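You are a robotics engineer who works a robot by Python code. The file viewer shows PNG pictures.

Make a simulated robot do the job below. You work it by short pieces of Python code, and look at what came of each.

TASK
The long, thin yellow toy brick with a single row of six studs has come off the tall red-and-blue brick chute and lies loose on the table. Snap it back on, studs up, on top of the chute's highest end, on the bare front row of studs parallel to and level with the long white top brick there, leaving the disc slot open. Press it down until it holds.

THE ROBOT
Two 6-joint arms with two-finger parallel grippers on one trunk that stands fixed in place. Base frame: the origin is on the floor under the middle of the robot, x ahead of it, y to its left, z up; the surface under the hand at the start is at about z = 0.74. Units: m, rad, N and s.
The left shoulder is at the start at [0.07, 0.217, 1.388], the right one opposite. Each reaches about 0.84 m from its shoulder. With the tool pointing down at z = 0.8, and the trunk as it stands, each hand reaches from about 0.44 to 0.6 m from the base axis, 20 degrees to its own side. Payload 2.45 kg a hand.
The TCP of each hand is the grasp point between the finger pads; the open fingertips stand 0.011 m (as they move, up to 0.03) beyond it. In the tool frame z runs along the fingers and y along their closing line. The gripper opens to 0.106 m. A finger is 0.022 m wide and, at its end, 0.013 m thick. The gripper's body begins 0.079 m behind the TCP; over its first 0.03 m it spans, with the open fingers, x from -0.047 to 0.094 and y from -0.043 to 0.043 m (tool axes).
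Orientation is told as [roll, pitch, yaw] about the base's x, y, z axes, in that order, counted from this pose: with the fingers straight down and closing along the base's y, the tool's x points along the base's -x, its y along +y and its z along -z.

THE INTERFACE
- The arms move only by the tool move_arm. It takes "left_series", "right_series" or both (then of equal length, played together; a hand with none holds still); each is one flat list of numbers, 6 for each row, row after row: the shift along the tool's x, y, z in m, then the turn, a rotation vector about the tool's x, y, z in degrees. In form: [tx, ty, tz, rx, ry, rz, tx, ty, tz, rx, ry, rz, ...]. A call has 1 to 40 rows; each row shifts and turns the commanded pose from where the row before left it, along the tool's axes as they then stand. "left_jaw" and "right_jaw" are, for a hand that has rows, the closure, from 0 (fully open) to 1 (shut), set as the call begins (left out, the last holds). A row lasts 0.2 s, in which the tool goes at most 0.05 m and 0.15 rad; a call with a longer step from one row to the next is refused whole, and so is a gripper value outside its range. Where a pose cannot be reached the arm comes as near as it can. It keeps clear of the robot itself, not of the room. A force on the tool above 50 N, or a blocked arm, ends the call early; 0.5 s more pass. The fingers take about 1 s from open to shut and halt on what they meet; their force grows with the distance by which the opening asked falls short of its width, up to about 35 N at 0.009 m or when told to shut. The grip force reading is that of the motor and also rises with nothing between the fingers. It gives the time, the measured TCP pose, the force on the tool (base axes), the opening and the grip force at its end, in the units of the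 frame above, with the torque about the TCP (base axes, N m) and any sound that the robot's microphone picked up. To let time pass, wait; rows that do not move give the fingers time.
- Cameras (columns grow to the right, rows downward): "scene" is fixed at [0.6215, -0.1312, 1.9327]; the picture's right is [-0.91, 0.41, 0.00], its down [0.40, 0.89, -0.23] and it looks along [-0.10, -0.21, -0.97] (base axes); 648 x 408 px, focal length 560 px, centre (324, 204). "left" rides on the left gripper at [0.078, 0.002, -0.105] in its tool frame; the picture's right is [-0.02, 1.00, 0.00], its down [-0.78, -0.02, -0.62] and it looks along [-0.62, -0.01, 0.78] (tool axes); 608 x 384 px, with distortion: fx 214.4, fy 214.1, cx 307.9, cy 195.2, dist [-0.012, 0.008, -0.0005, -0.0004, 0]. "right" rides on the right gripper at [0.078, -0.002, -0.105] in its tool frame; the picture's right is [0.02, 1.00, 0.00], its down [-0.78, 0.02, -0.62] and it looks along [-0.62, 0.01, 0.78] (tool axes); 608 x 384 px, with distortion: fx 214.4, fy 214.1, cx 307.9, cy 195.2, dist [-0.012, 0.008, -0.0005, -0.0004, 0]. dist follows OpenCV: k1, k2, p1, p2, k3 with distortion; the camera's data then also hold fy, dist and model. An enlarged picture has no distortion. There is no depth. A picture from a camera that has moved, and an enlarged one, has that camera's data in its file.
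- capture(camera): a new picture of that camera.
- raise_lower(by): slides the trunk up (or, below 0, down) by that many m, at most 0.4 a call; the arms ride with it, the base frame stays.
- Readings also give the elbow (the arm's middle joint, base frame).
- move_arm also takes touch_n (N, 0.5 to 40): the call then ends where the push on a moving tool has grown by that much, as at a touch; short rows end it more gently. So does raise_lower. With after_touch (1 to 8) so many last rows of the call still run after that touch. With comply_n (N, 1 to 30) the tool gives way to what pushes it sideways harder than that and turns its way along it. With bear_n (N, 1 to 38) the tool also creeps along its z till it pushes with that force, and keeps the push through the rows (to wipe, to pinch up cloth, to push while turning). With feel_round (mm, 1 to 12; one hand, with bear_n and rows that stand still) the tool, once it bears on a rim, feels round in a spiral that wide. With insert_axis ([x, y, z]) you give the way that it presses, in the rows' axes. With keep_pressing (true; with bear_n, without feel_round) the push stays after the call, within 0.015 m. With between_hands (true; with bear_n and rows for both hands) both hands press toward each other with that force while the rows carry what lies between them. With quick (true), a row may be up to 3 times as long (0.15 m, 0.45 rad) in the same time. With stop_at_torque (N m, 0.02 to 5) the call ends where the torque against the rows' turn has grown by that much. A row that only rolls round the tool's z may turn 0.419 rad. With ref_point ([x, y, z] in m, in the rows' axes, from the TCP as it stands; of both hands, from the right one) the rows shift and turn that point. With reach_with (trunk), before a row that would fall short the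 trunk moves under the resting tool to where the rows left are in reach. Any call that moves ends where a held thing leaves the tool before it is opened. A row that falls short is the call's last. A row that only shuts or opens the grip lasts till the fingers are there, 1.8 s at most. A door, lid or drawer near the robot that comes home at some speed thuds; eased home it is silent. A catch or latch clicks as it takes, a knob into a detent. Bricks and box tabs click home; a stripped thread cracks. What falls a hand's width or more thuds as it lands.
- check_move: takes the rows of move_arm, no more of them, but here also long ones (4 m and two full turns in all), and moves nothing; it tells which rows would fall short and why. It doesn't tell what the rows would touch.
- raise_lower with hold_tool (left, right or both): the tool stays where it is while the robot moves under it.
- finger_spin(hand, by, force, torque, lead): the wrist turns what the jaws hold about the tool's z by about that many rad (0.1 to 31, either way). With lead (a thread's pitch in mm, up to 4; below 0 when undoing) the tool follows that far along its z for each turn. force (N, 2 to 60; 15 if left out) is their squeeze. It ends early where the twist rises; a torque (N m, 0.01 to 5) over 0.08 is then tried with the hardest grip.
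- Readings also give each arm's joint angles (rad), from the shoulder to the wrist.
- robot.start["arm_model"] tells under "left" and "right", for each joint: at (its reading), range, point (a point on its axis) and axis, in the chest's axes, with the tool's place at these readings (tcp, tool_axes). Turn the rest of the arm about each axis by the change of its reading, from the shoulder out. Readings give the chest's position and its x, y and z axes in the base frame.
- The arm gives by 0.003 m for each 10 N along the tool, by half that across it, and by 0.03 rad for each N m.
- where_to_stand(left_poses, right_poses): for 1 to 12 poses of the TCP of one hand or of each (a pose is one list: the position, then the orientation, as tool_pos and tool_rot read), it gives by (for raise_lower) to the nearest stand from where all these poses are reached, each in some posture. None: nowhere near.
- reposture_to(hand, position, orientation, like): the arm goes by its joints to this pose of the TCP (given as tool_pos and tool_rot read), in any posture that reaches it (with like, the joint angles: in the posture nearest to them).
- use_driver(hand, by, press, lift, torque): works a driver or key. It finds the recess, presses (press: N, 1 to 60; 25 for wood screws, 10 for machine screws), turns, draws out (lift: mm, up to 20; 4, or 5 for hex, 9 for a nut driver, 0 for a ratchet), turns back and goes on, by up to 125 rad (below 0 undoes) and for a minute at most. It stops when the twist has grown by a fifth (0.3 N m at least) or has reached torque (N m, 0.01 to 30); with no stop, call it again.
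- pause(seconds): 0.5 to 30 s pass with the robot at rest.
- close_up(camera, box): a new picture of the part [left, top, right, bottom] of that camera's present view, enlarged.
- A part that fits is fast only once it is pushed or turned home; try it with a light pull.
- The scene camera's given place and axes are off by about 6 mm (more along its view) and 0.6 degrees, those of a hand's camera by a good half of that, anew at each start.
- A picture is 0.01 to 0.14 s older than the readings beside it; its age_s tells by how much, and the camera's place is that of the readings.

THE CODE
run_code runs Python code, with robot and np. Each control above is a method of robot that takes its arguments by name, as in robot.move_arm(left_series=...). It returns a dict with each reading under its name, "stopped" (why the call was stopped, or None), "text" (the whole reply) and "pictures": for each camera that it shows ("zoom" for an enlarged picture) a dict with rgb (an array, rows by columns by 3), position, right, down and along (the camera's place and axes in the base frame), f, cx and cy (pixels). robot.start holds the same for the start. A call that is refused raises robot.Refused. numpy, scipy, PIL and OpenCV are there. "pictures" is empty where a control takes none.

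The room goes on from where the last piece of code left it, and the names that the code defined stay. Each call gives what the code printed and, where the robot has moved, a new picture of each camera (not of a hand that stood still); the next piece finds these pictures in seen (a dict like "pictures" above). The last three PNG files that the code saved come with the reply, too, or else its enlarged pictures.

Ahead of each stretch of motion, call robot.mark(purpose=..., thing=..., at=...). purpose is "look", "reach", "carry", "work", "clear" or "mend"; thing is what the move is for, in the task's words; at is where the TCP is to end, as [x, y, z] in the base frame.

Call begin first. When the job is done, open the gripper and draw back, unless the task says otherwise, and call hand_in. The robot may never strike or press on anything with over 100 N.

Request:
begin()

```text
The code runs in /workdir/runs/start0.
time_s: 0.0
left_tool_pos: [0.5308, 0.2162, 0.9406]
left_tool_rot: [0.002, 0.002, -0.001]
left_contact_force: [-0.3, 0.0, 0.3]
left_ft_torque: [0.01, 0.0, 0.01]
left_grip_width: 0.1057
left_grip_force: 0.1
left_joint angles: [0.379, 0.0, 0.0, 1.396, 0.002, -1.775, 0.0]
left_elbow: [0.2083, 0.2184, 1.1237]
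right_tool_pos: [0.378, -0.4738, 0.9956]
right_tool_rot: [0.0, 0.003, 0.0]
right_contact_force: [0.7, -0.7, -0.4]
right_ft_torque: [0.03, 0.0, 0.03]
right_grip_width: 0.1063
right_grip_force: 0.0
right_joint angles: [-0.49, 1.536, 0.0, 1.792, 1.419, -1.1, 0.25]
right_elbow: [0.0915, -0.5114, 1.3658]
trunk travel left (down, up): [-0.861, 0.079]
chest position: [0.0044, -0.0018, 1.3872]
chest axes: [[1.0, 0.0, -0.0025], [0.0, 1.0, 0.0013], [0.0025, -0.0013, 1.0]]
at 0 s; pictures: scene, right, left
```

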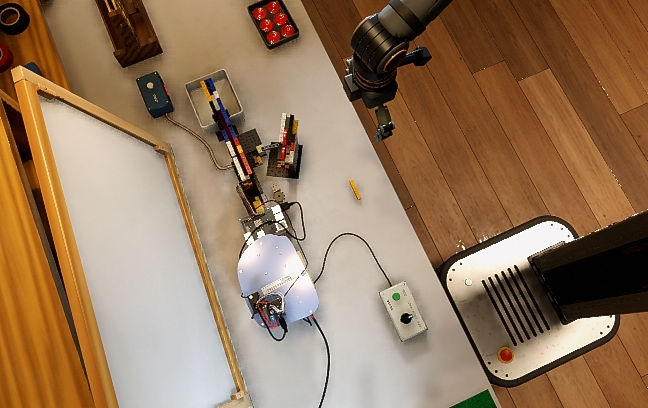

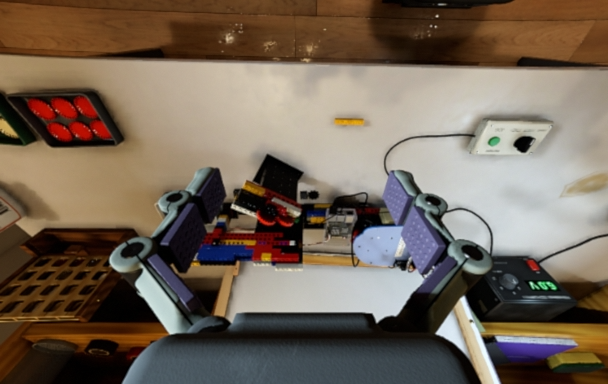

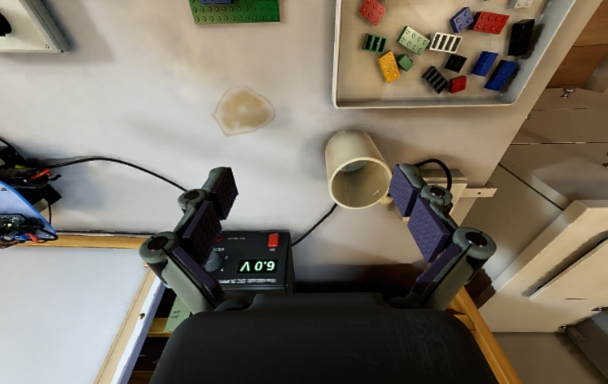

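```python
print(robot.start.keys())
print(robot.start['arm_model'])
from PIL import Image
for k,p in robot.start['pictures'].items():
    print(k,{a:b for a,b in p.items() if a!='rgb'})
r1=robot.close_up(camera='scene',box=[200,70,362,232])
r2=robot.close_up(camera='right',box=[190,140,350,280])
r3=robot.close_up(camera='scene',box=[250,100,330,190])
for r in (r1,r2,r3):
    print(r['text']); print({a:b for a,b in r['pictures']['zoom'].items() if a!='rgb'}, r['pictures']['zoom']['rgb'].shape)
```

```text
dict_keys(['stopped', 'text', 'time_s', 'left_tool_pos', 'left_tool_rot', 'left_contact_force', 'left_ft_torque', 'left_grip_width', 'left_grip_force', 'left_joint angles', 'left_elbow', 'right_tool_pos', 'right_tool_rot', 'right_contact_force', 'right_ft_torque', 'right_grip_width', 'right_grip_force', 'right_joint angles', 'right_elbow', 'trunk travel left (down, up)', 'chest position', 'chest axes', 'pictures', 'arm_model'])
{'left': {'at': [0.37891, 0.00087, 0.0, 1.39696, 0.00105, -1.7743, 0.0], 'range': [[-1.15192, 2.96706], [-0.40143, 2.56563], [0.0, 0.0], [0.03491, 2.51327], [-2.86234, 2.86234], [-2.00713, 0.95993], [-3.00197, 3.00197]], 'point': [[0.0665, 0.1494, 0.0004], [0.0665, 0.2184, 0.0003], [0.0997, 0.2184, -0.0825], [0.2047, 0.2183, -0.2649], [0.3118, 0.2184, -0.2725], [0.5263, 0.2185, -0.2273], [0.5265, 0.2184, -0.2823]], 'axis': [[0.0, -1.0, 0.0013], [0.9281, 0.0005, 0.3723], [0.0, 0.0, 0.0], [0.0003, -1.0, 0.0005], [-0.9785, -0.0004, -0.2062], [0.0001, -1.0, 0.0015], [-0.0041, 0.0015, 1.0]], 'slides': [False, False, False, False, False, False, False], 'tcp': [0.5272, 0.2181, -0.4443], 'tool_axes': [[-1.0, -0.0001, -0.0041], [-0.0001, 1.0, -0.0015], [0.0041, -0.0015, -1.0]]}, 'right': {'at': [-0.49096, 1.53554, 0.0, 1.79298, 1.41895, -1.10008, 0.24993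], 'range': [[-1.15192, 2.96706], [-0.40143, 2.56563], [0.0, 0.0], [0.03491, 2.51327], [-2.86234, 2.86234], [-2.00713, 0.95993], [-3.00197, 3.00197]], 'point': [[0.0665, -0.1459, 0.0008], [0.0665, -0.2149, 0.0009], [0.065, -0.3042, -0.0018], [0.0877, -0.5124, -0.0219], [0.1822, -0.5185, -0.0724], [0.3718, -0.4704, -0.1712], [0.372, -0.4705, -0.2262]], 'axis': [[0.0, -1.0, 0.0013], [-0.8831, 0.0006, 0.4692], [0.0, 0.0, 0.0], [0.4689, -0.0342, 0.8826], [0.865, 0.2197, -0.4511], [0.2474, -0.9689, 0.0024], [0.0033, -0.0017, -1.0]], 'slides': [False, False, False, False, False, False, False], 'tcp': [0.3726, -0.4707, -0.3882], 'tool_axes': [[-1.0, -0.0001, -0.0033], [-0.0001, 1.0, -0.0017], [0.0033, -0.0017, -1.0]]}}
scene {'position': array([ 0.6215, -0.1312,  1.9327]), 'right': array([-0.9125,  0.4092,  0.    ]), 'down': array([ 0.3978,  0.887 , -0.2344]), 'along': array([-0.0959, -0.2138, -0.9722]), 'f': 560.5, 'cx': 324.0, 'cy': 204.0, 'age_s': 0.1}
right {'position': array([ 0.3007, -0.4764,  1.0996]), 'right': array([-2.070e-02,  9.998e-01,  4.000e-04]), 'down': array([0.7846, 0.016 , 0.6198]), 'along': array([ 0.6197,  0.0132, -0.7848]), 'f': 214.4, 'cx': 307.9, 'cy': 195.2, 'fy': 214.1, 'dist': array([-0.012 ,  0.008 , -0.0005, -0.0004,  0.    ]), 'model': 'radial', 'age_s': 0.121}
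left {'position': array([0.4537, 0.2178, 1.0456]), 'right': array([0.0226, 0.9998, 0.0024]), 'down': array([ 0.7837, -0.0192,  0.6208]), 'along': array([ 0.6207, -0.0121, -0.784 ]), 'f': 214.4, 'cx': 307.9, 'cy': 195.2, 'fy': 214.1, 'dist': array([-0.012 ,  0.008 , -0.0005, -0.0004,  0.    ]), 'model': 'radial', 'age_s': 0.095}
2.52 times; it has an f, cx and cy of its own
{'position': array([ 0.6215, -0.1312,  1.9327]), 'right': array([-0.9125,  0.4092,  0.    ]), 'down': array([ 0.3978,  0.887 , -0.2344]), 'along': array([-0.0959, -0.2138, -0.9722]), 'f': 1411.6, 'cx': 432.3, 'cy': 337.5, 'age_s': 0.1} (408, 648, 3)
2.73 times; it has an f, cx and cy of its own
{'position': array([ 0.3007, -0.4764,  1.0996]), 'right': array([-2.070e-02,  9.998e-01,  4.000e-04]), 'down': array([0.7846, 0.016 , 0.6198]), 'along': array([ 0.6197,  0.0132, -0.7848]), 'f': 585.4, 'cx': 407.7, 'cy': 151.2, 'age_s': 0.121} (384, 608, 3)
4.53 times; it has an f, cx and cy of its own
{'position': array([ 0.6215, -0.1312,  1.9327]), 'right': array([-0.9125,  0.4092,  0.    ]), 'down': array([ 0.3978,  0.887 , -0.2344]), 'along': array([-0.0959, -0.2138, -0.9722]), 'f': 2540.9, 'cx': 478.1, 'cy': 471.5, 'age_s': 0.1} (408, 648, 3)
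at 0 s; pictures: 002_zoom.png, 003_zoom.png, 004_zoom.png
```

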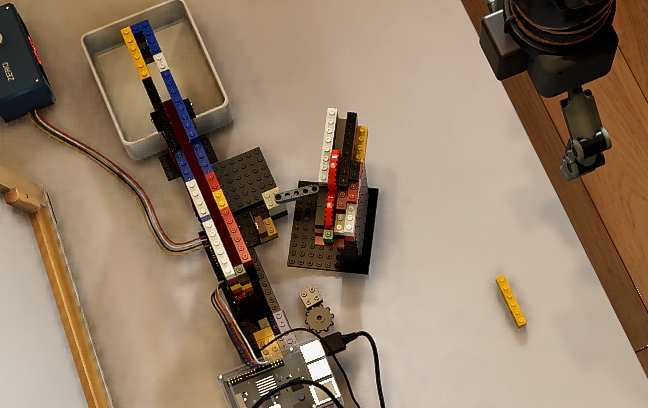

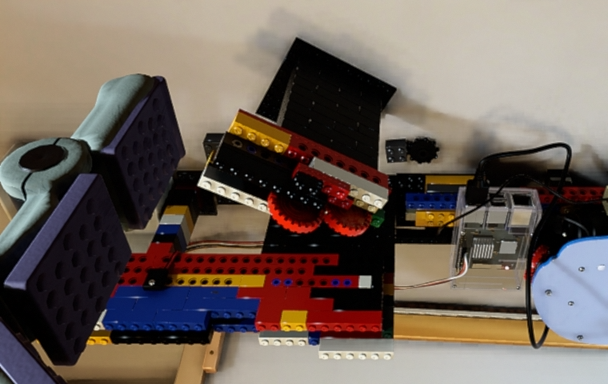

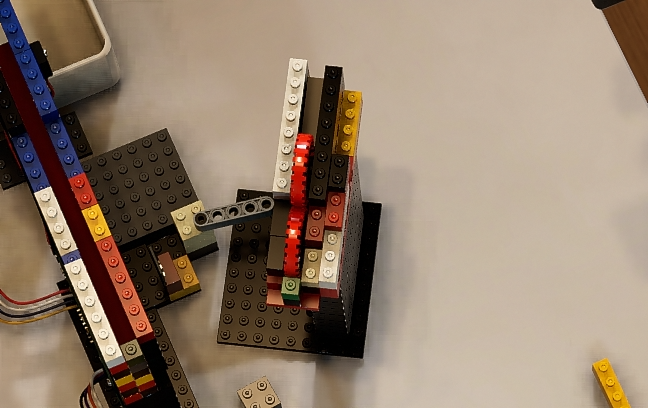

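```python
def zoom(cam,box):
    r=robot.close_up(camera=cam,box=box); p=r['pictures']['zoom']; return p
zA=zoom('scene',[190,130,298,198])
zB=zoom('right',[220,220,321,284])
zC=zoom('scene',[302,155,410,223])
for p in (zA,zB,zC): print({a:b for a,b in p.items() if a!='rgb'})
```

```text
{'position': array([ 0.6215, -0.1312,  1.9327]), 'right': array([-0.9125,  0.4092,  0.    ]), 'down': array([ 0.3978,  0.887 , -0.2344]), 'along': array([-0.0959, -0.2138, -0.9722]), 'f': 3362.9, 'cx': 804.0, 'cy': 444.0, 'age_s': 0.1}
{'position': array([ 0.3007, -0.4764,  1.0996]), 'right': array([-2.070e-02,  9.998e-01,  4.000e-04]), 'down': array([0.7846, 0.016 , 0.6198]), 'along': array([ 0.6197,  0.0132, -0.7848]), 'f': 1278.4, 'cx': 527.6, 'cy': -148.3, 'age_s': 0.121}
{'position': array([ 0.6215, -0.1312,  1.9327]), 'right': array([-0.9125,  0.4092,  0.    ]), 'down': array([ 0.3978,  0.887 , -0.2344]), 'along': array([-0.0959, -0.2138, -0.9722]), 'f': 3362.9, 'cx': 132.0, 'cy': 294.0, 'age_s': 0.1}
at 0 s; pictures: 005_zoom.png, 006_zoom.png, 007_zoom.png
```

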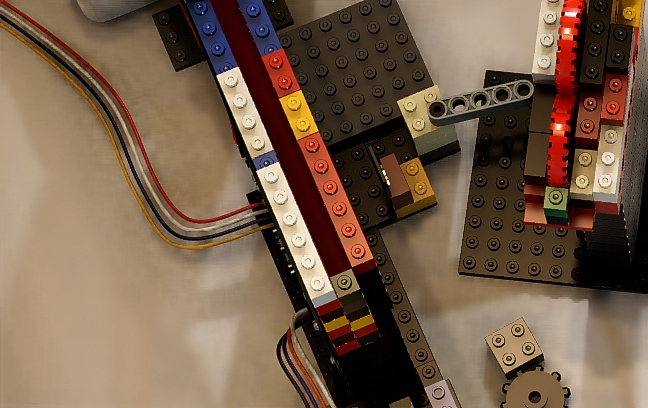

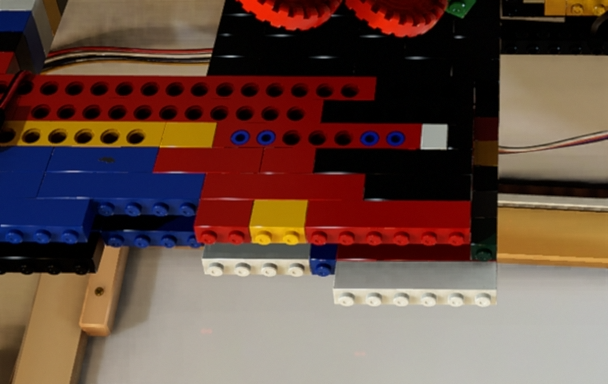

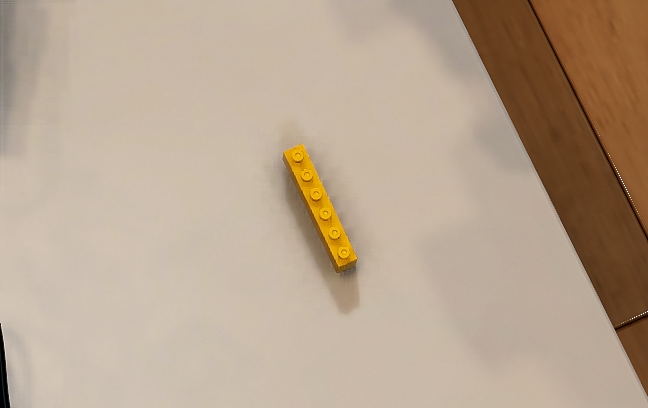

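```python
import cv2
def ray(p,u,v):
    if 'dist' in p:
        K=np.array([[p['f'],0,p['cx']],[0,p['fy'],p['cy']],[0,0,1]])
        x,y=cv2.undistortPoints(np.array([[[u,v]]],float),K,np.array(p['dist']))[0,0]
    else:
        x=(u-p['cx'])/p['f']; y=(v-p['cy'])/p['f']
    d=np.array(p['along'])+x*np.array(p['right'])+y*np.array(p['down'])
    return np.array(p['position']),d/np.linalg.norm(d)
def tri(*rays):
    A=np.zeros((3,3));b=np.zeros(3)
    for o,d in rays:
        M=np.eye(3)-np.outer(d,d);A+=M;b+=M@o
    X=np.linalg.solve(A,b)
    return X,[np.linalg.norm(np.cross(X-o,d)) for o,d in rays]
def onz(p,u,v,z):
    o,d=ray(p,u,v);return o+d*(z-o[2])/d[2]
def proj(p,X):
    d=np.array(X)-p['position'];z=d@p['along']
    return np.array([p['cx']+p['f']*(d@p['right'])/z,p['cy']+p['f']*(d@p['down'])/z])
np.set_printoptions(precision=4,suppress=True)
wA=[(270,176),(280,197),(289,218),(299,240),(308,261),(318,283)]
rA=[(312,145),(321,166),(330,187),(340,209),(349,230),(358,251)]
wB=[(346,301),(374,301),(401,301),(429,301),(456,301),(483,301)]
rB=[(319,239),(346,240),(373,240),(401,240),(428,240),(455,241)]
for a,b in list(zip(wA,wB))+list(zip(rA,rB)):
    print(tri(ray(zA,*a),ray(zB,*b)))
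zD=zoom('right',[300,90,401,154])
zE=zoom('scene',[170,60,278,128])
zF=zoom('right',[170,150,372,278])
```

```text
(array([ 0.6409, -0.5197,  0.8834]), [np.float64(0.003675552146701157), np.float64(0.0036755521467010293)])
(array([ 0.6407, -0.5115,  0.8835]), [np.float64(0.0035513708574342637), np.float64(0.003551370857434268)])
(array([ 0.6407, -0.5036,  0.8834]), [np.float64(0.0034740021738243264), np.float64(0.0034740021738243055)])
(array([ 0.6406, -0.4953,  0.8833]), [np.float64(0.003463700238387009), np.float64(0.003463700238387095)])
(array([ 0.6407, -0.4874,  0.8832]), [np.float64(0.0033556305393136992), np.float64(0.0033556305393139243)])
(array([ 0.6406, -0.4793,  0.8831]), [np.float64(0.0034556564701385436), np.float64(0.003455656470138695)])
(array([ 0.6243, -0.5276,  0.8736]), [np.float64(0.0036843089606032817), np.float64(0.0036843089606031863)])
(array([ 0.6244, -0.5196,  0.8738]), [np.float64(0.0037331256263442233), np.float64(0.0037331256263440213)])
(array([ 0.6245, -0.5117,  0.8736]), [np.float64(0.0037263688134184705), np.float64(0.0037263688134183673)])
(array([ 0.6245, -0.5034,  0.8734]), [np.float64(0.003788951988320886), np.float64(0.0037889519883208636)])
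(array([ 0.6246, -0.4955,  0.8732]), [np.float64(0.0037497800758848183), np.float64(0.0037497800758848118)])
(array([ 0.6247, -0.4875,  0.8734]), [np.float64(0.003740586823319418), np.float64(0.003740586823319335)])
at 0 s; pictures: 008_zoom.png, 009_zoom.png, 010_zoom.png
```

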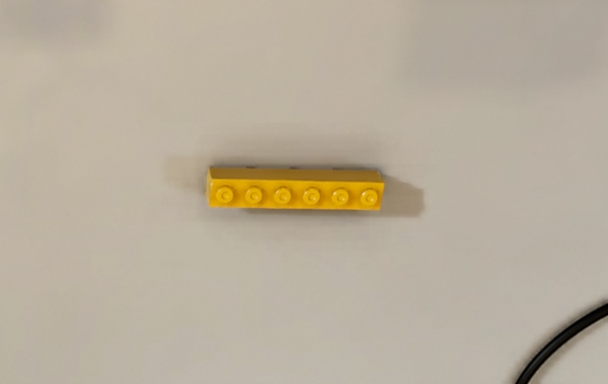

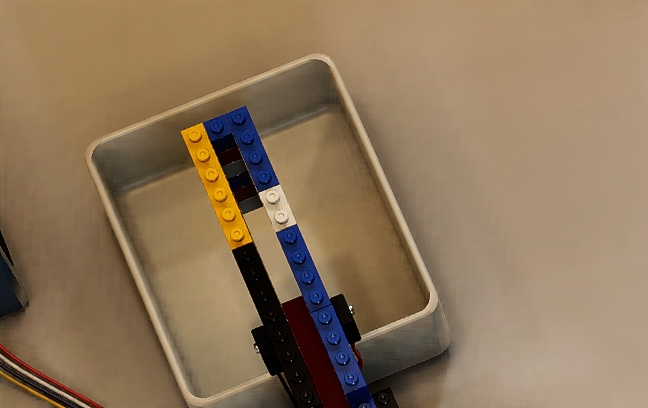

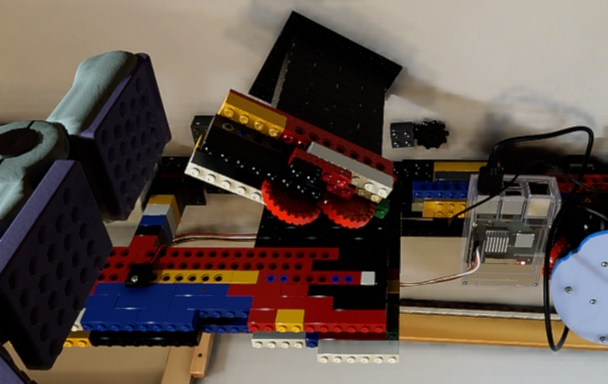

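```python
yC=[(298,156),(307,175),(316,194),(325,213),(334,233),(344,252)]
yD=[(225,196),(254,196),(283,197),(312,197),(341,198),(370,198)]
for a,b in zip(yC,yD): print(tri(ray(zC,*a),ray(zD,*b)), onz(zD,*b,0.7513))
for th in (0,5,10,15,20,25,30):
    t=np.radians(th)
    P=np.array([0.6246,-0.5075,0.876])-0.025*np.array([np.sin(t),0,-np.cos(t)])
    try:
        r=robot.where_to_stand(right_poses=[[*P,0,-t,0],[P[0],P[1],P[2]+0.03,0,-t,0],[0.42,-0.40,0.77,0,-t,0]])
        print(th,r['text'])
    except Exception as e: print(th,e)
f1=zoom('right',[130,155,282,251])
f2=zoom('right',[335,155,487,251])
s1=zoom('scene',[320,50,450,150])
```

```text
(array([ 0.4275, -0.4203,  0.7338]), [np.float64(0.003248526931182649), np.float64(0.003248526931182537)]) [ 0.4234 -0.4255  0.7513]
(array([ 0.4275, -0.4122,  0.7336]), [np.float64(0.003053218262750613), np.float64(0.0030532182627503813)]) [ 0.4232 -0.4175  0.7513]
(array([ 0.4275, -0.404 ,  0.734 ]), [np.float64(0.002924055173726574), np.float64(0.0029240551737266013)]) [ 0.4233 -0.4095  0.7513]
(array([ 0.4274, -0.3958,  0.734 ]), [np.float64(0.0027117051548388523), np.float64(0.002711705154839047)]) [ 0.4232 -0.4016  0.7513]
(array([ 0.4276, -0.3875,  0.7339]), [np.float64(0.0026455161217192446), np.float64(0.002645516121719287)]) [ 0.4233 -0.3936  0.7513]
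(array([ 0.4274, -0.3793,  0.7342]), [np.float64(0.0025837286933786396), np.float64(0.0025837286933785984)]) [ 0.4231 -0.3857  0.7513]
0 by: None
5 by: None
10 by: None
15 by: -0.2
20 by: -0.2
25 by: -0.2
30 by: -0.2
at 0 s; pictures: scene, 018_zoom.png, 019_zoom.png, 020_zoom.png
```

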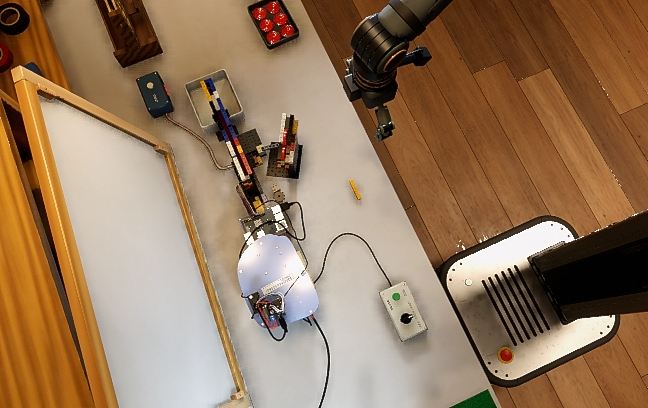

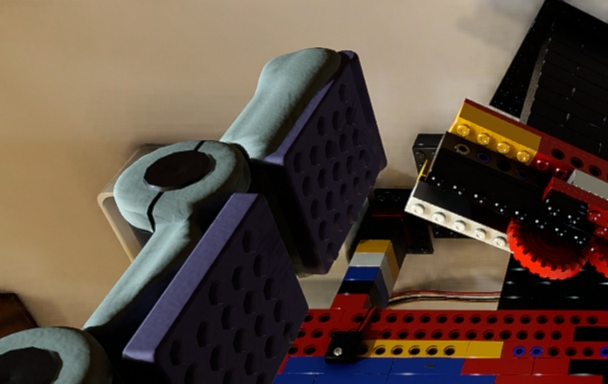

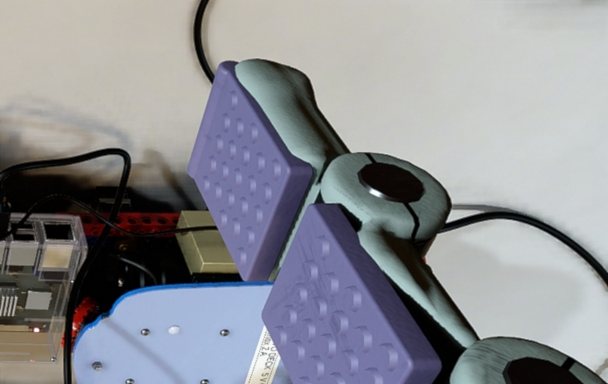

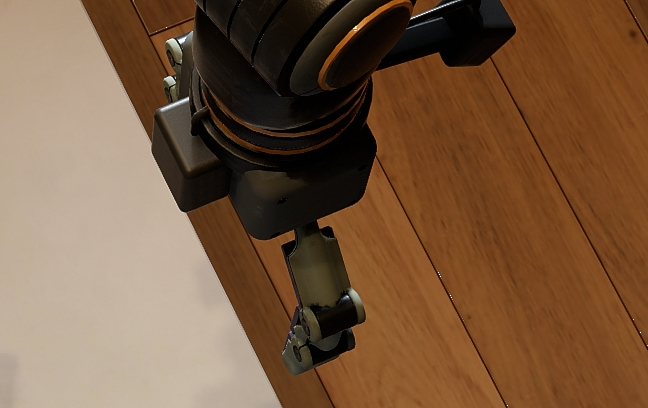

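```python
from scipy.spatial.transform import Rotation as Rot
from scipy.optimize import least_squares
R0=np.diag([-1.,1,-1])
def Rtool(rpy): return Rot.from_euler('xyz',rpy).as_matrix()@R0
AM=robot.start['arm_model']
def fk(q,side='right',chest=np.array([0.0044,-0.0018,1.3872])):
    m=AM[side];R=np.eye(3);t=np.zeros(3);pts=[]
    for i in range(7):
        a=np.array(m['axis'][i]);p=np.array(m['point'][i])
        pts.append(R@p+t+chest)
        if np.linalg.norm(a)<.5: continue
        Ri=Rot.from_rotvec(a/np.linalg.norm(a)*(q[i]-m['at'][i])).as_matrix()
        t=t+R@(p-Ri@p);R=R@Ri
    return R@np.array(m['tcp'])+t+chest,R@np.array(m['tool_axes']).T,pts
def ik(P,R,dz,q0=None,side='right'):
    m=AM[side];idx=[0,1,3,4,5,6]
    q0=np.array(m['at'] if q0 is None else q0,float)
    lo=np.array([m['range'][i][0] for i in idx]);hi=np.array([m['range'][i][1] for i in idx])
    ch=np.array([0.0044,-0.0018,1.3872+dz])
    def f(x):
        q=q0.copy();q[idx]=x;p,r,_=fk(q,side,ch)
        return np.r_[p-P,0.3*Rot.from_matrix(r@R.T).as_rotvec()]
    s=least_squares(f,np.clip(q0[idx],lo+1e-3,hi-1e-3),bounds=(lo,hi));q=q0.copy();q[idx]=s.x
    return q,np.linalg.norm(s.fun),fk(q,side,ch)[2][3]
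for dz in (-0.1,-0.15,-0.2,-0.25,-0.3):
  for th in (0,5,8,10,12,15,20):
    t=np.radians(th);R=Rtool([0,-t,0])
    P=np.array([0.6226,-0.5075,0.876])-0.025*R[:,2]
    q,e,el=ik(P,R,dz); q2,e2,el2=ik(np.array([0.423,-0.405,0.743])-0.025*R[:,2],R,dz)
    print(dz,th,q,round(e,4),el,'|',q2,round(e2,4))
Rt=Rtool(robot.start['right_tool_rot']);Pt=np.array(robot.start['right_tool_pos'])
def ony(p,u,v,y,Pt,Rt):
    o,d=ray(p,u,v);o=Rt.T@(o-Pt);d=Rt.T@d;return o+d*(y-o[1])/d[1]
for uv in [(357,53),(386,163),(325,272),(283,163)]: print(ony(f1,*uv,-0.053,Pt,Rt))
for uv in [(220,63),(188,172),(247,281),(292,170)]: print(ony(f2,*uv,0.053,Pt,Rt))
```

```text
-0.1 0 [ 1.1536  0.4684  0.      0.1902  0.1865 -1.3539 -0.4674] 0.0194 [ 0.3259 -0.3512  1.2084] | [ 0.0144  0.5462  0.      1.4621  0.5491 -1.4951 -0.0565] 0.0
-0.1 5 [ 1.1427  0.483   0.      0.1902  0.2393 -1.2973 -0.4921] 0.0049 [ 0.3232 -0.355   1.2064] | [-0.0701  0.5892  0.      1.5362  0.5938 -1.3873 -0.0196] 0.0
-0.1 8 [ 0.9958  0.5025  0.      0.4237  0.3289 -1.3591 -0.4656] 0.0 [ 0.3062 -0.3602  1.1718] | [-0.1203  0.6149  0.      1.5747  0.6155 -1.3167  0.0023] 0.0
-0.1 10 [ 0.904   0.5192  0.      0.564   0.3864 -1.3818 -0.4409] 0.0 [ 0.2926 -0.3645  1.1523] | [-0.1534  0.6316  0.      1.5979  0.6277 -1.2674  0.0167] 0.0
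-0.1 12 [ 0.8356  0.5352  0.      0.6624  0.4345 -1.3835 -0.4215] 0.0 [ 0.281  -0.3687  1.139 ] | [-0.1861  0.6479  0.      1.6192  0.6378 -1.2166  0.0311] 0.0
-0.1 15 [ 0.7506  0.5588  0.      0.7766  0.4988 -1.3674 -0.3962] 0.0 [ 0.2651 -0.3747  1.1244] | [-0.2344  0.671   0.      1.6476  0.6488 -1.1379  0.0525] 0.0
-0.1 20 [ 0.6312  0.5979  0.      0.9201  0.5943 -1.3113 -0.3602] 0.0 [ 0.2404 -0.3845  1.1076] | [-0.3115  0.7047  0.      1.6852  0.6554 -1.0018  0.0877] 0.0
-0.15 0 [-1.1519  2.5656  0.      1.0228  2.8583 -0.8332 -0.3619] 0.0567 [ 0.3108 -0.3787  1.3134] | [-0.0058  0.6407  0.      1.6096  0.6423 -1.5988  0.0234] 0.0
-0.15 5 [-1.1519  2.5534  0.      1.0471  2.8623 -0.7508 -0.3691] 0.0439 [ 0.309  -0.3818  1.3126] | [-0.096   0.7022  0.      1.6821  0.6935 -1.4755  0.0723] 0.0
-0.15 8 [ 0.9484  0.5329  0.      0.6488  0.3587 -1.537  -0.4167] 0.0 [ 0.2968 -0.3681  1.1134] | [-0.1513  0.7406  0.      1.7206  0.7182 -1.3942  0.1025] 0.0
-0.15 10 [ 0.887   0.5502  0.      0.7372  0.4073 -1.5356 -0.3973] 0.0 [ 0.2866 -0.3725  1.1015] | [-0.1886  0.7666  0.      1.7442  0.7316 -1.3374  0.1234] 0.0
-0.15 12 [ 0.8325  0.5676  0.      0.8119  0.4526 -1.5259 -0.3789] 0.0 [ 0.2768 -0.3769  1.0918] | [-0.226   0.7926  0.      1.7661  0.7423 -1.2787  0.1448] 0.0
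-0.15 15 [ 0.7583  0.5941  0.      0.9073  0.5164 -1.5002 -0.3524] 0.0 [ 0.2624 -0.3835  1.0801] | [-0.2824  0.8314  0.      1.7957  0.7525 -1.1876  0.1786] 0.0
-0.15 20 [ 0.6461  0.6395  0.      1.0365  0.6144 -1.4345 -0.3113] 0.0 [ 0.2388 -0.3945  1.0659] | [-0.3754  0.8926  0.      1.8365  0.7509 -1.0308  0.2406] 0.0
-0.2 0 [-1.1508  2.5656  0.      0.9083  2.8623 -0.9683 -0.3902] 0.04 [ 0.3107 -0.3787  1.2637] | [-0.0053  0.7489  0.      1.728   0.7561 -1.683   0.1078] 0.0
-0.2 5 [-1.1319  2.5656  0.      0.9522  2.8623 -0.886  -0.3782] 0.028 [ 0.3092 -0.3787  1.2682] | [-0.1056  0.8384  0.      1.8005  0.8204 -1.536   0.1704] 0.0
-0.2 8 [-1.1181  2.5611  0.      0.9835  2.8623 -0.8319 -0.3743] 0.0229 [ 0.3074 -0.3799  1.2712] | [-0.1701  0.8984  0.      1.8397  0.8531 -1.4365  0.2115] 0.0
-0.2 10 [-1.0991  2.5453  0.      1.0171  2.8623 -0.7874 -0.382 ] 0.0202 [ 0.3035 -0.3838  1.2745] | [-0.2151  0.9414  0.      1.8641  0.8716 -1.3654  0.2411] 0.0
-0.2 12 [-1.0808  2.5289  0.      1.05    2.8623 -0.7427 -0.3908] 0.0177 [ 0.2994 -0.3878  1.2774] | [-0.2619  0.9869  0.      1.887   0.8871 -1.2904  0.2734] 0.0
-0.2 15 [-1.0543  2.5031  0.      1.0984  2.8623 -0.6751 -0.4061] 0.0142 [ 0.2931 -0.394   1.2812] | [-0.3359  1.0605  0.      1.9185  0.9031 -1.1707  0.3286] 0.0
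-0.2 20 [-1.0127  2.4568  0.      1.177   2.8623 -0.5607 -0.4374] 0.0095 [ 0.2819 -0.4049  1.2859] | [-0.4717  1.2021  0.      1.9632  0.9005 -0.9514  0.4531] 0.0
-0.25 0 [-1.0888  2.5656  0.      0.8588  2.8623 -1.0855 -0.4032] 0.033 [ 0.3056 -0.3787  1.2284] | [ 0.0152  0.8675  0.      1.8201  0.8877 -1.7483  0.1927] 0.0
-0.25 5 [-1.0662  2.5656  0.      0.9043  2.8623 -1.0061 -0.3912] 0.0194 [ 0.3035 -0.3787  1.2337] | [-0.1024  1.0012  0.      1.8934  0.9757 -1.5621  0.2705] 0.0
-0.25 8 [-1.0488  2.5597  0.      0.9379  2.8623 -0.9529 -0.3882] 0.0137 [ 0.3009 -0.3802  1.2372] | [-0.186   1.1032  0.      1.9338  1.0278 -1.4249  0.3262] 0.0
-0.25 10 [-1.0285  2.544   0.      0.9716  2.8623 -0.9097 -0.395 ] 0.0106 [ 0.2967 -0.3841  1.2405] | [-0.2511  1.1872  0.      1.9591  1.0635 -1.3169  0.3712] 0.0
-0.25 12 [-1.0089  2.5277  0.      1.0046  2.8623 -0.8663 -0.4029] 0.0077 [ 0.2923 -0.3881  1.2435] | [-0.3306  1.2963  0.      1.9832  1.1034 -1.1852  0.4293] 0.0
-0.25 15 [-0.9806  2.502   0.      1.0527  2.8623 -0.8009 -0.4169] 0.0036 [ 0.2855 -0.3942  1.2472] | [-0.5104  1.5708  0.      2.0106  1.1813 -0.8927  0.5793] 0.0023
-0.25 20 [-0.9239  2.4517  0.      1.1485  2.839  -0.6802 -0.429 ] 0.0 [ 0.2716 -0.406   1.2536] | [-0.5507  1.5708  0.      2.0302  1.0684 -0.8151  0.6677] 0.0141
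-0.3 0 [-1.0291  2.5656  0.      0.8051  2.8623 -1.1986 -0.4168] 0.0309 [ 0.2998 -0.3787  1.1922] | [-0.6339  2.1548  0.      1.8868  1.9142 -0.796   0.3701] 0.0
-0.3 5 [-1.0028  2.5656  0.      0.852   2.8623 -1.1217 -0.4048] 0.0155 [ 0.297  -0.3787  1.1982] | [-0.5234  1.9466  0.      1.9611  1.6521 -0.8719  0.4796] 0.0
-0.3 8 [-0.988   2.5656  0.      0.8802  2.8623 -1.0743 -0.3975] 0.0076 [ 0.2953 -0.3787  1.2015] | [-0.3896  1.6886  0.      2.0027  1.4352 -1.0478  0.5   ] 0.0
-0.3 10 [-0.9679  2.5525  0.      0.9124  2.8623 -1.0335 -0.4015] 0.0043 [ 0.2912 -0.382   1.2048] | [-0.3324  1.5708  0.      2.0142  1.3405 -1.1275  0.4964] 0.005
-0.3 12 [-0.9469  2.5368  0.      0.9459  2.8623 -0.9913 -0.4079] 0.001 [ 0.2866 -0.3858  1.2079] | [-0.3421  1.5708  0.      2.0231  1.313  -1.1009  0.5165] 0.0107
-0.3 15 [-0.896   2.5064  0.      1.0258  2.8347 -0.9103 -0.4009] 0.0 [ 0.2761 -0.3932  1.2154] | [-0.3586  1.5708  0.      2.0372  1.2666 -1.0601  0.5511] 0.0192
-0.3 20 [-0.8126  2.4483  0.      1.1546  2.7694 -0.7763 -0.3785] 0.0 [ 0.2571 -0.4068  1.2247] | [-0.3924  1.5707  0.      2.0631  1.1723 -0.9897  0.6234] 0.0326
[ 0.0111 -0.053   0.0038]
[-0.0091 -0.053   0.0034]
[-0.0071 -0.053  -0.0228]
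[ 0.012  -0.053  -0.0231]
[0.004  0.053  0.0161]
[-0.0188  0.053   0.0156]
[-0.0156  0.053  -0.0143]
[ 0.0061  0.053  -0.0144]
at 0 s; pictures: none, as the robot has not moved
```

```python
state=dict(robot.start)
cmdP=np.array(robot.start['right_tool_pos']);cmdR=Rtool(robot.start['right_tool_rot'])
def row(Pa,Ra,Pb,Rb):
    return [*(Ra.T@(Pb-Pa)),*np.degrees(Rot.from_matrix(Ra.T@Rb).as_rotvec())]
for th in (8,10,12,13,14,15):
    t=np.radians(th);R=Rtool([0,-t,0])
    P=np.array([0.6226,-0.5075,0.876])-0.025*R[:,2]
    r=robot.where_to_stand(right_poses=[[*P,0,-t,0]])
    print(th,r['text'])
    r=robot.check_move(right_series=[float(x) for x in row(cmdP,cmdR,P,R)])
    print(r['text'])
pl=robot.start['pictures']['left']
print('mug',onz(pl,352,130,0.74),onz(pl,360,185,0.83))
```

```text
8 by: None
right hand would fall short: row 1 (row 1: the arm is stretched; short by 0.03 m and 0.017 rad; the last pose is in reach with the trunk moved by -0.1 m; with reach_with the robot looks for a place from which the rows are in reach)
10 by: -0.3
right hand would fall short: row 1 (row 1: the arm is stretched; short by 0.023 m and 0.017 rad; the last pose is in reach with the trunk moved by -0.05 m; with reach_with the robot looks for a place from which the rows are in reach)
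12 by: -0.2
right hand would fall short: row 1 (row 1: the arm is stretched; short by 0.016 m and 0.017 rad; the last pose is in reach with the trunk moved by -0.05 m; with reach_with the robot looks for a place from which the rows are in reach)
13 by: -0.2
right hand would fall short: row 1 (row 1: the arm is stretched; short by 0.013 m and 0.017 rad; the last pose is in reach with the trunk moved by -0.05 m; with reach_with the robot looks for a place from which the rows are in reach)
14 by: -0.2
right hand would fall short: row 1 (row 1: the arm is stretched; short by 0.01 m and 0.017 rad; the last pose is in reach with the trunk moved by -0.05 m; with reach_with the robot looks for a place from which the rows are in reach)
15 by: -0.2
right hand would fall short: row 1 (row 1: the arm is stretched; short by 0.006 m and 0.0 rad; the last pose is in reach with the trunk moved by -0.05 m; with reach_with the robot looks for a place from which the rows are in reach)
mug [0.5751 0.2805 0.74  ] [0.6099 0.2793 0.83  ]
at 0 s; pictures: scene
```

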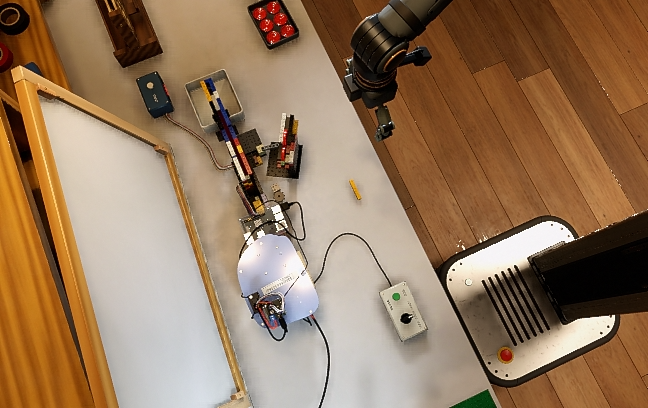

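```python
LOG={}
def tag(name,p):
    p=dict(p);p['P']=np.array(state['right_tool_pos']);p['R']=Rtool(state['right_tool_rot']);p['w']=state['right_grip_width'];LOG[name]=p;return p
for n,p in dict(zA=zA,zB=zB,zC=zC,zD=zD,zF=zF,f1=f1,f2=f2,full0=robot.start['pictures']['right'],scene0=robot.start['pictures']['scene']).items(): tag(n,p)
def show(r):
    global state
    state=r
    print({k:r[k] for k in ('stopped','time_s','right_tool_pos','right_tool_rot','right_contact_force','right_ft_torque','right_grip_width','right_grip_force','right_joint angles') if k in r})
robot.mark(purpose='reach',thing='yellow toy brick',at=[0.378,-0.474,0.866])
r=robot.raise_lower(by=-0.13,hold_tool='left');show(r);print(r['text'])
```

```text
{'stopped': None, 'time_s': 1.9, 'right_tool_pos': [0.3782, -0.4731, 0.9195], 'right_tool_rot': [0.002, 0.004, 0.0], 'right_contact_force': [0.2, -0.3, -0.6], 'right_ft_torque': [-0.01, -0.01, -0.01], 'right_grip_width': 0.1063, 'right_grip_force': 0.1, 'right_joint angles': [-0.49, 1.539, 0.0, 1.792, 1.424, -1.101, 0.25]}
time_s: 1.9
left_tool_pos: [0.5311, 0.2166, 0.942]
left_tool_rot: [0.002, 0.002, -0.001]
left_contact_force: [0.4, -0.2, -0.6]
left_ft_torque: [-0.02, 0.02, -0.02]
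left_grip_width: 0.1057
left_grip_force: 0.0
left_joint angles: [0.44, 0.002, 0.0, 1.557, 0.0, -1.995, 0.0]
left_elbow: [0.2249, 0.2146, 1.0539]
left hand out of reach, approached as far as the arm can: row 1
right_tool_pos: [0.3782, -0.4731, 0.9195]
right_tool_rot: [0.002, 0.004, 0.0]
right_contact_force: [0.2, -0.3, -0.6]
right_ft_torque: [-0.01, -0.01, -0.01]
right_grip_width: 0.1063
right_grip_force: 0.1
right_joint angles: [-0.49, 1.539, 0.0, 1.792, 1.424, -1.101, 0.25]
right_elbow: [0.0907, -0.5132, 1.2895]
trunk travel left (down, up): [-0.784, 0.156]
chest position: [0.0033, -0.0024, 1.3101]
chest axes: [[1.0, 0.0, -0.0026], [0.0, 1.0, 0.0012], [0.0026, -0.0012, 1.0]]
at 2 s; pictures: scene, right
```

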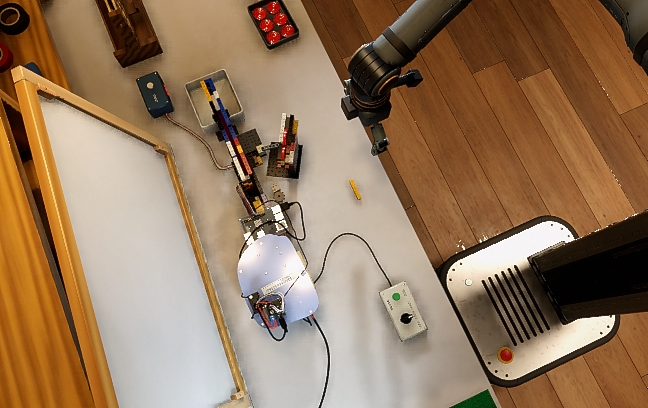

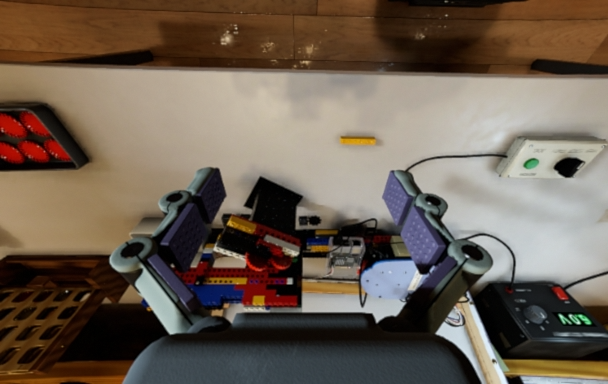

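```python
tag('full1',seen['right'])
tag('y1',zoom('right',[308,108,409,172]))
tag('c1',zoom('right',[215,250,316,314]))
robot.mark(purpose='reach',thing='yellow toy brick',at=[0.378,-0.473,0.866])
r=robot.raise_lower(by=-0.053);show(r);print(r['left_tool_pos'],r['chest position'])
tag('y2',zoom('right',[318,130,419,194]))
```

```text
{'stopped': None, 'time_s': 3.1, 'right_tool_pos': [0.3789, -0.473, 0.8666], 'right_tool_rot': [0.002, 0.004, 0.0], 'right_contact_force': [0.8, 0.4, -0.3], 'right_ft_torque': [-0.02, -0.03, -0.02], 'right_grip_width': 0.1063, 'right_grip_force': 0.1, 'right_joint angles': [-0.487, 1.538, 0.0, 1.794, 1.422, -1.105, 0.25]}
[0.5316, 0.2154, 0.8883] [0.0041, -0.0023, 1.2567]
at 3 s; pictures: scene, right, left, 037_zoom.png, 038_zoom.png, 040_zoom.png
```

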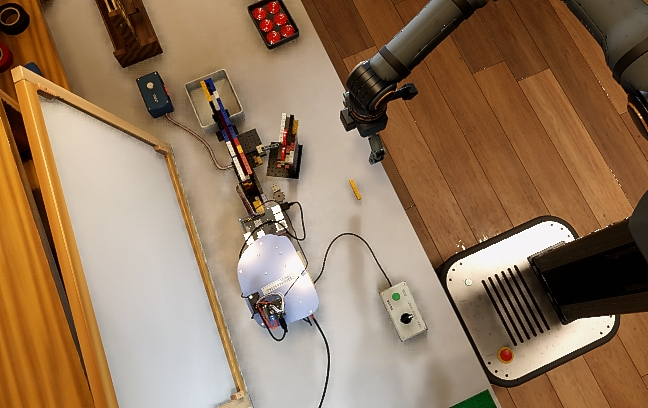

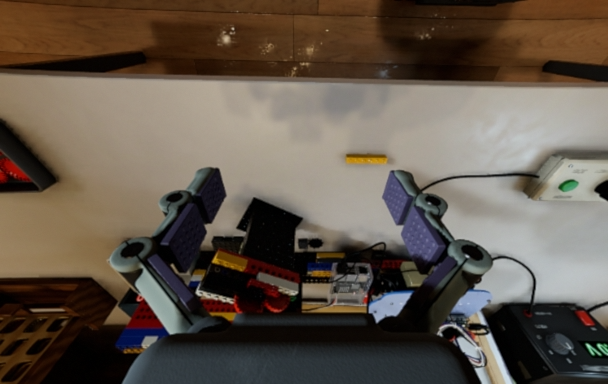

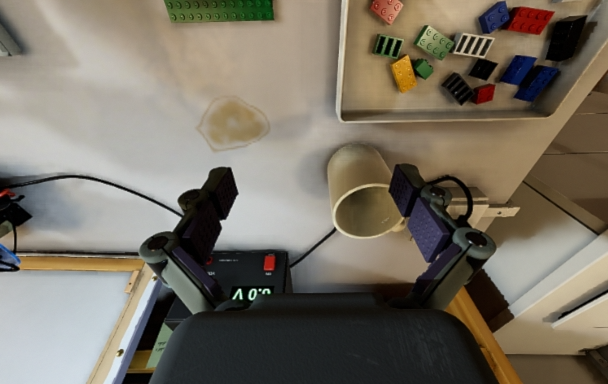

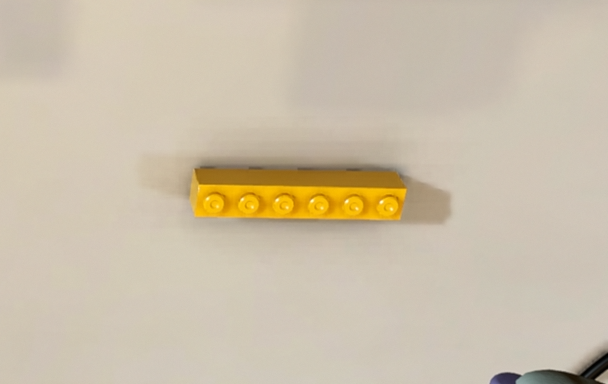

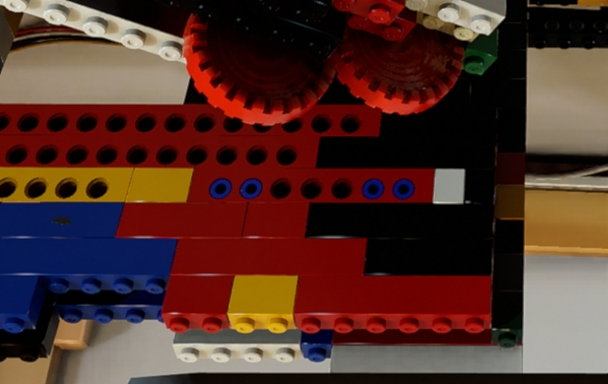

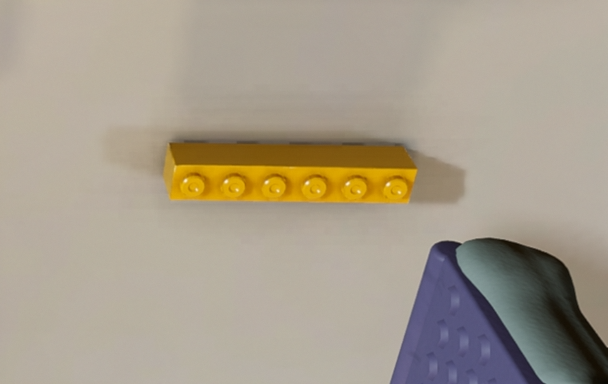

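```python
def up(p,box,s=3,name='u.png',pts=None,gamma=1.0,lines=None):
    l,t,r_,b=box;im=p['rgb'][t:b,l:r_]
    im=(255*(im/255.)**gamma).astype(np.uint8)
    im=cv2.resize(im,None,fx=s,fy=s,interpolation=cv2.INTER_CUBIC)
    tr=lambda q:(int(round(((q[0]-l+.5)*s-.5)*16)),int(round(((q[1]-t+.5)*s-.5)*16)))
    for q in (pts if pts is not None else []): cv2.circle(im,tr(q),32,(0,255,255),-1,cv2.LINE_AA,4)
    for a,b_ in (lines or []): cv2.line(im,tr(a),tr(b_),(0,255,255),1,cv2.LINE_AA,4)
    Image.fromarray(im).save(name)
L,W,H=0.0478,0.0078,0.0096
obs={'zD':[(208,167),(377,169),(212,179),(384,182),(209,207),(379,210)],
     'y1':[(194,169),(397,173),(198,184),(407,188),(195,217),(401,220)],
     'y2':[(169,143),(404,146),(175,165),(417,169),(171,200),(409,203)]}
cor=np.array([[-W/2,-L/2,0],[-W/2,L/2,0],[-W/2,-L/2,H],[-W/2,L/2,H],[W/2,-L/2,H],[W/2,L/2,H]])
for n,o in obs.items():
    f=lambda x:np.concatenate([proj(LOG[n],x[:3]+Rot.from_euler('z',x[3]).apply(c))-q for c,q in zip(cor,o)])
    s=least_squares(f,[0.423,-0.405,0.74,0]);print(n,s.x,np.abs(s.fun).max())
obs2={'zB':[(319,239),(346,240),(373,240),(401,240),(428,240),(455,241),(210,237),(237,238),(264,238),(291,239)],
      'c1':[(310,326),(343,326),(376,326),(410,326),(443,327),(476,327),(177,326),(210,326),(244,326),(277,326)]}
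ys=np.array([-20,-12,-4,4,12,20,-52,-44,-36,-28])*1e-3
for n,o in obs2.items():
    f=lambda x:np.concatenate([proj(LOG[n],x[:3]+Rot.from_euler('z',x[3]).apply([0,c,0.0017]))-q for c,q in zip(ys,o)])
    s=least_squares(f,[0.62,-0.505,0.87,0]);print(n,s.x,np.abs(s.fun).max())
```

```text
zD [ 0.4247 -0.4048  0.7354  0.0048] 0.9304364432090324
y1 [ 0.4237 -0.4033  0.738   0.0035] 1.3000768616489609
y2 [ 0.4251 -0.4027  0.7369  0.0058] 0.7953198795668754
zB [ 0.6242 -0.511   0.8736 -0.0036] 0.6064452341755668
c1 [ 0.6157 -0.5079  0.8784  0.0119] 0.4786356530245257
at 3 s; pictures: none, as the robot has not moved
```

```python
from scipy.spatial.transform import Slerp
def cur(): return np.array(state['right_tool_pos']),Rtool(state['right_tool_rot'])
def rows_from(poses):
    Pa,Ra=cur();out=[]
    for Pb,Rb in poses:
        out+=row(Pa,Ra,Pb,Rb);Pa,Ra=Pb,Rb
    return [float(x) for x in out]
def line(P,R,n,ease=True):
    Pa,Ra=cur();rv=Rot.from_matrix(R@Ra.T).as_rotvec();ps=[]
    for i in range(1,n+1):
        s=i/n
        if ease: s=0.5*s+0.5*(3*s*s-2*s**3)
        ps.append((Pa+s*(np.array(P)-Pa),Rot.from_rotvec(rv*s).as_matrix()@Ra))
    return ps
TH=np.radians(10);RG=Rtool([0,-TH,0.004])
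Ph=np.array([0.4182,-0.400,0.795])
rows=rows_from(line(Ph,RG,6))
print(robot.check_move(right_series=rows)['text'])
robot.mark(purpose='reach',thing='yellow toy brick',at=Ph.tolist())
r=robot.move_arm(right_series=rows,right_jaw=0.44);show(r)
tag('h1',zoom('right',[232,110,384,206]))
```

```text
every row is in reach
{'stopped': None, 'time_s': 5.7, 'right_tool_pos': [0.4136, -0.3982, 0.7971], 'right_tool_rot': [-0.001, -0.176, 0.004], 'right_contact_force': [0.2, -0.3, 0.9], 'right_ft_torque': [-0.05, 0.0, -0.01], 'right_grip_width': 0.0593, 'right_grip_force': 0.1, 'right_joint angles': [-0.22, 0.801, 0.0, 1.806, 0.744, -1.342, 0.171]}
at 6 s; pictures: scene, right, 044_zoom.png
```

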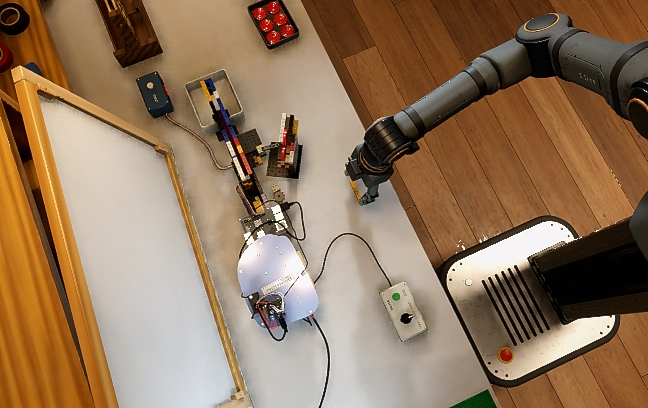

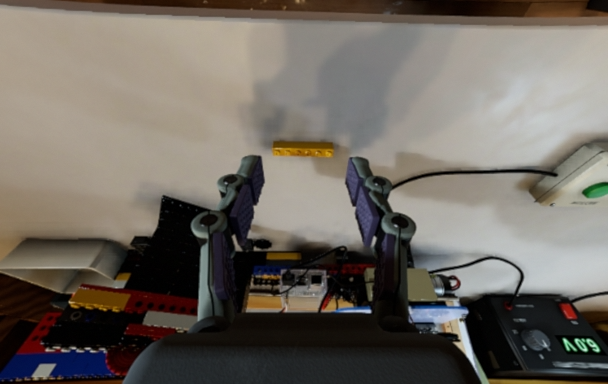

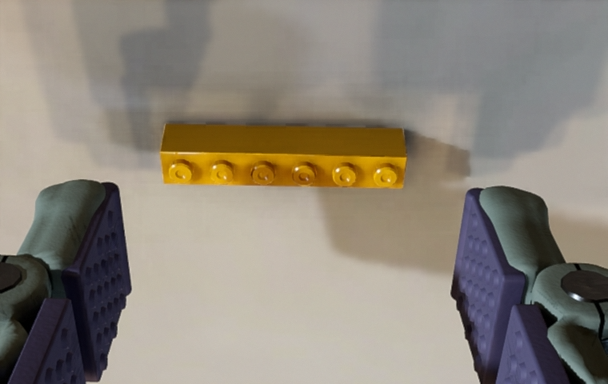

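```python
print(state['text'])
a=tag('h1L',zoom('right',[205,145,306,209]))
b=tag('h1R',zoom('right',[305,145,406,209]))
c=tag('h1B',zoom('right',[253,118,354,182]))
up(a,[150,40,400,384],3,'a.png',gamma=0.6);up(b,[220,50,470,384],3,'b.png',gamma=0.6);up(c,[100,120,510,260],3,'c.png',gamma=0.8)
```

```text
time_s: 5.7
left_tool_pos: [0.5317, 0.2164, 0.886]
left_tool_rot: [0.002, 0.002, -0.001]
left_contact_force: [0.5, 1.0, 0.1]
left_ft_torque: [0.01, -0.03, -0.03]
left_grip_width: 0.1057
left_grip_force: 0.0
left_joint angles: [0.44, 0.0, 0.0, 1.55, -0.002, -1.99, 0.0]
left_elbow: [0.2232, 0.2166, 1.0027]
right_tool_pos: [0.4136, -0.3982, 0.7971]
right_tool_rot: [-0.001, -0.176, 0.004]
right_contact_force: [0.2, -0.3, 0.9]
right_ft_torque: [-0.05, 0.0, -0.01]
right_grip_width: 0.0593
right_grip_force: 0.1
right_joint angles: [-0.22, 0.801, 0.0, 1.806, 0.744, -1.342, 0.171]
right_elbow: [0.0531, -0.4261, 1.0473]
right joints allow a turn about the tool's z of: [2.793, -3.142]
trunk travel left (down, up): [-0.731, 0.209]
chest position: [0.0024, -0.0008, 1.2583]
chest axes: [[1.0, 0.0, -0.0025], [0.0, 1.0, 0.0009], [0.0025, -0.0009, 1.0]]
at 6 s; pictures: a.png, b.png, c.png
```

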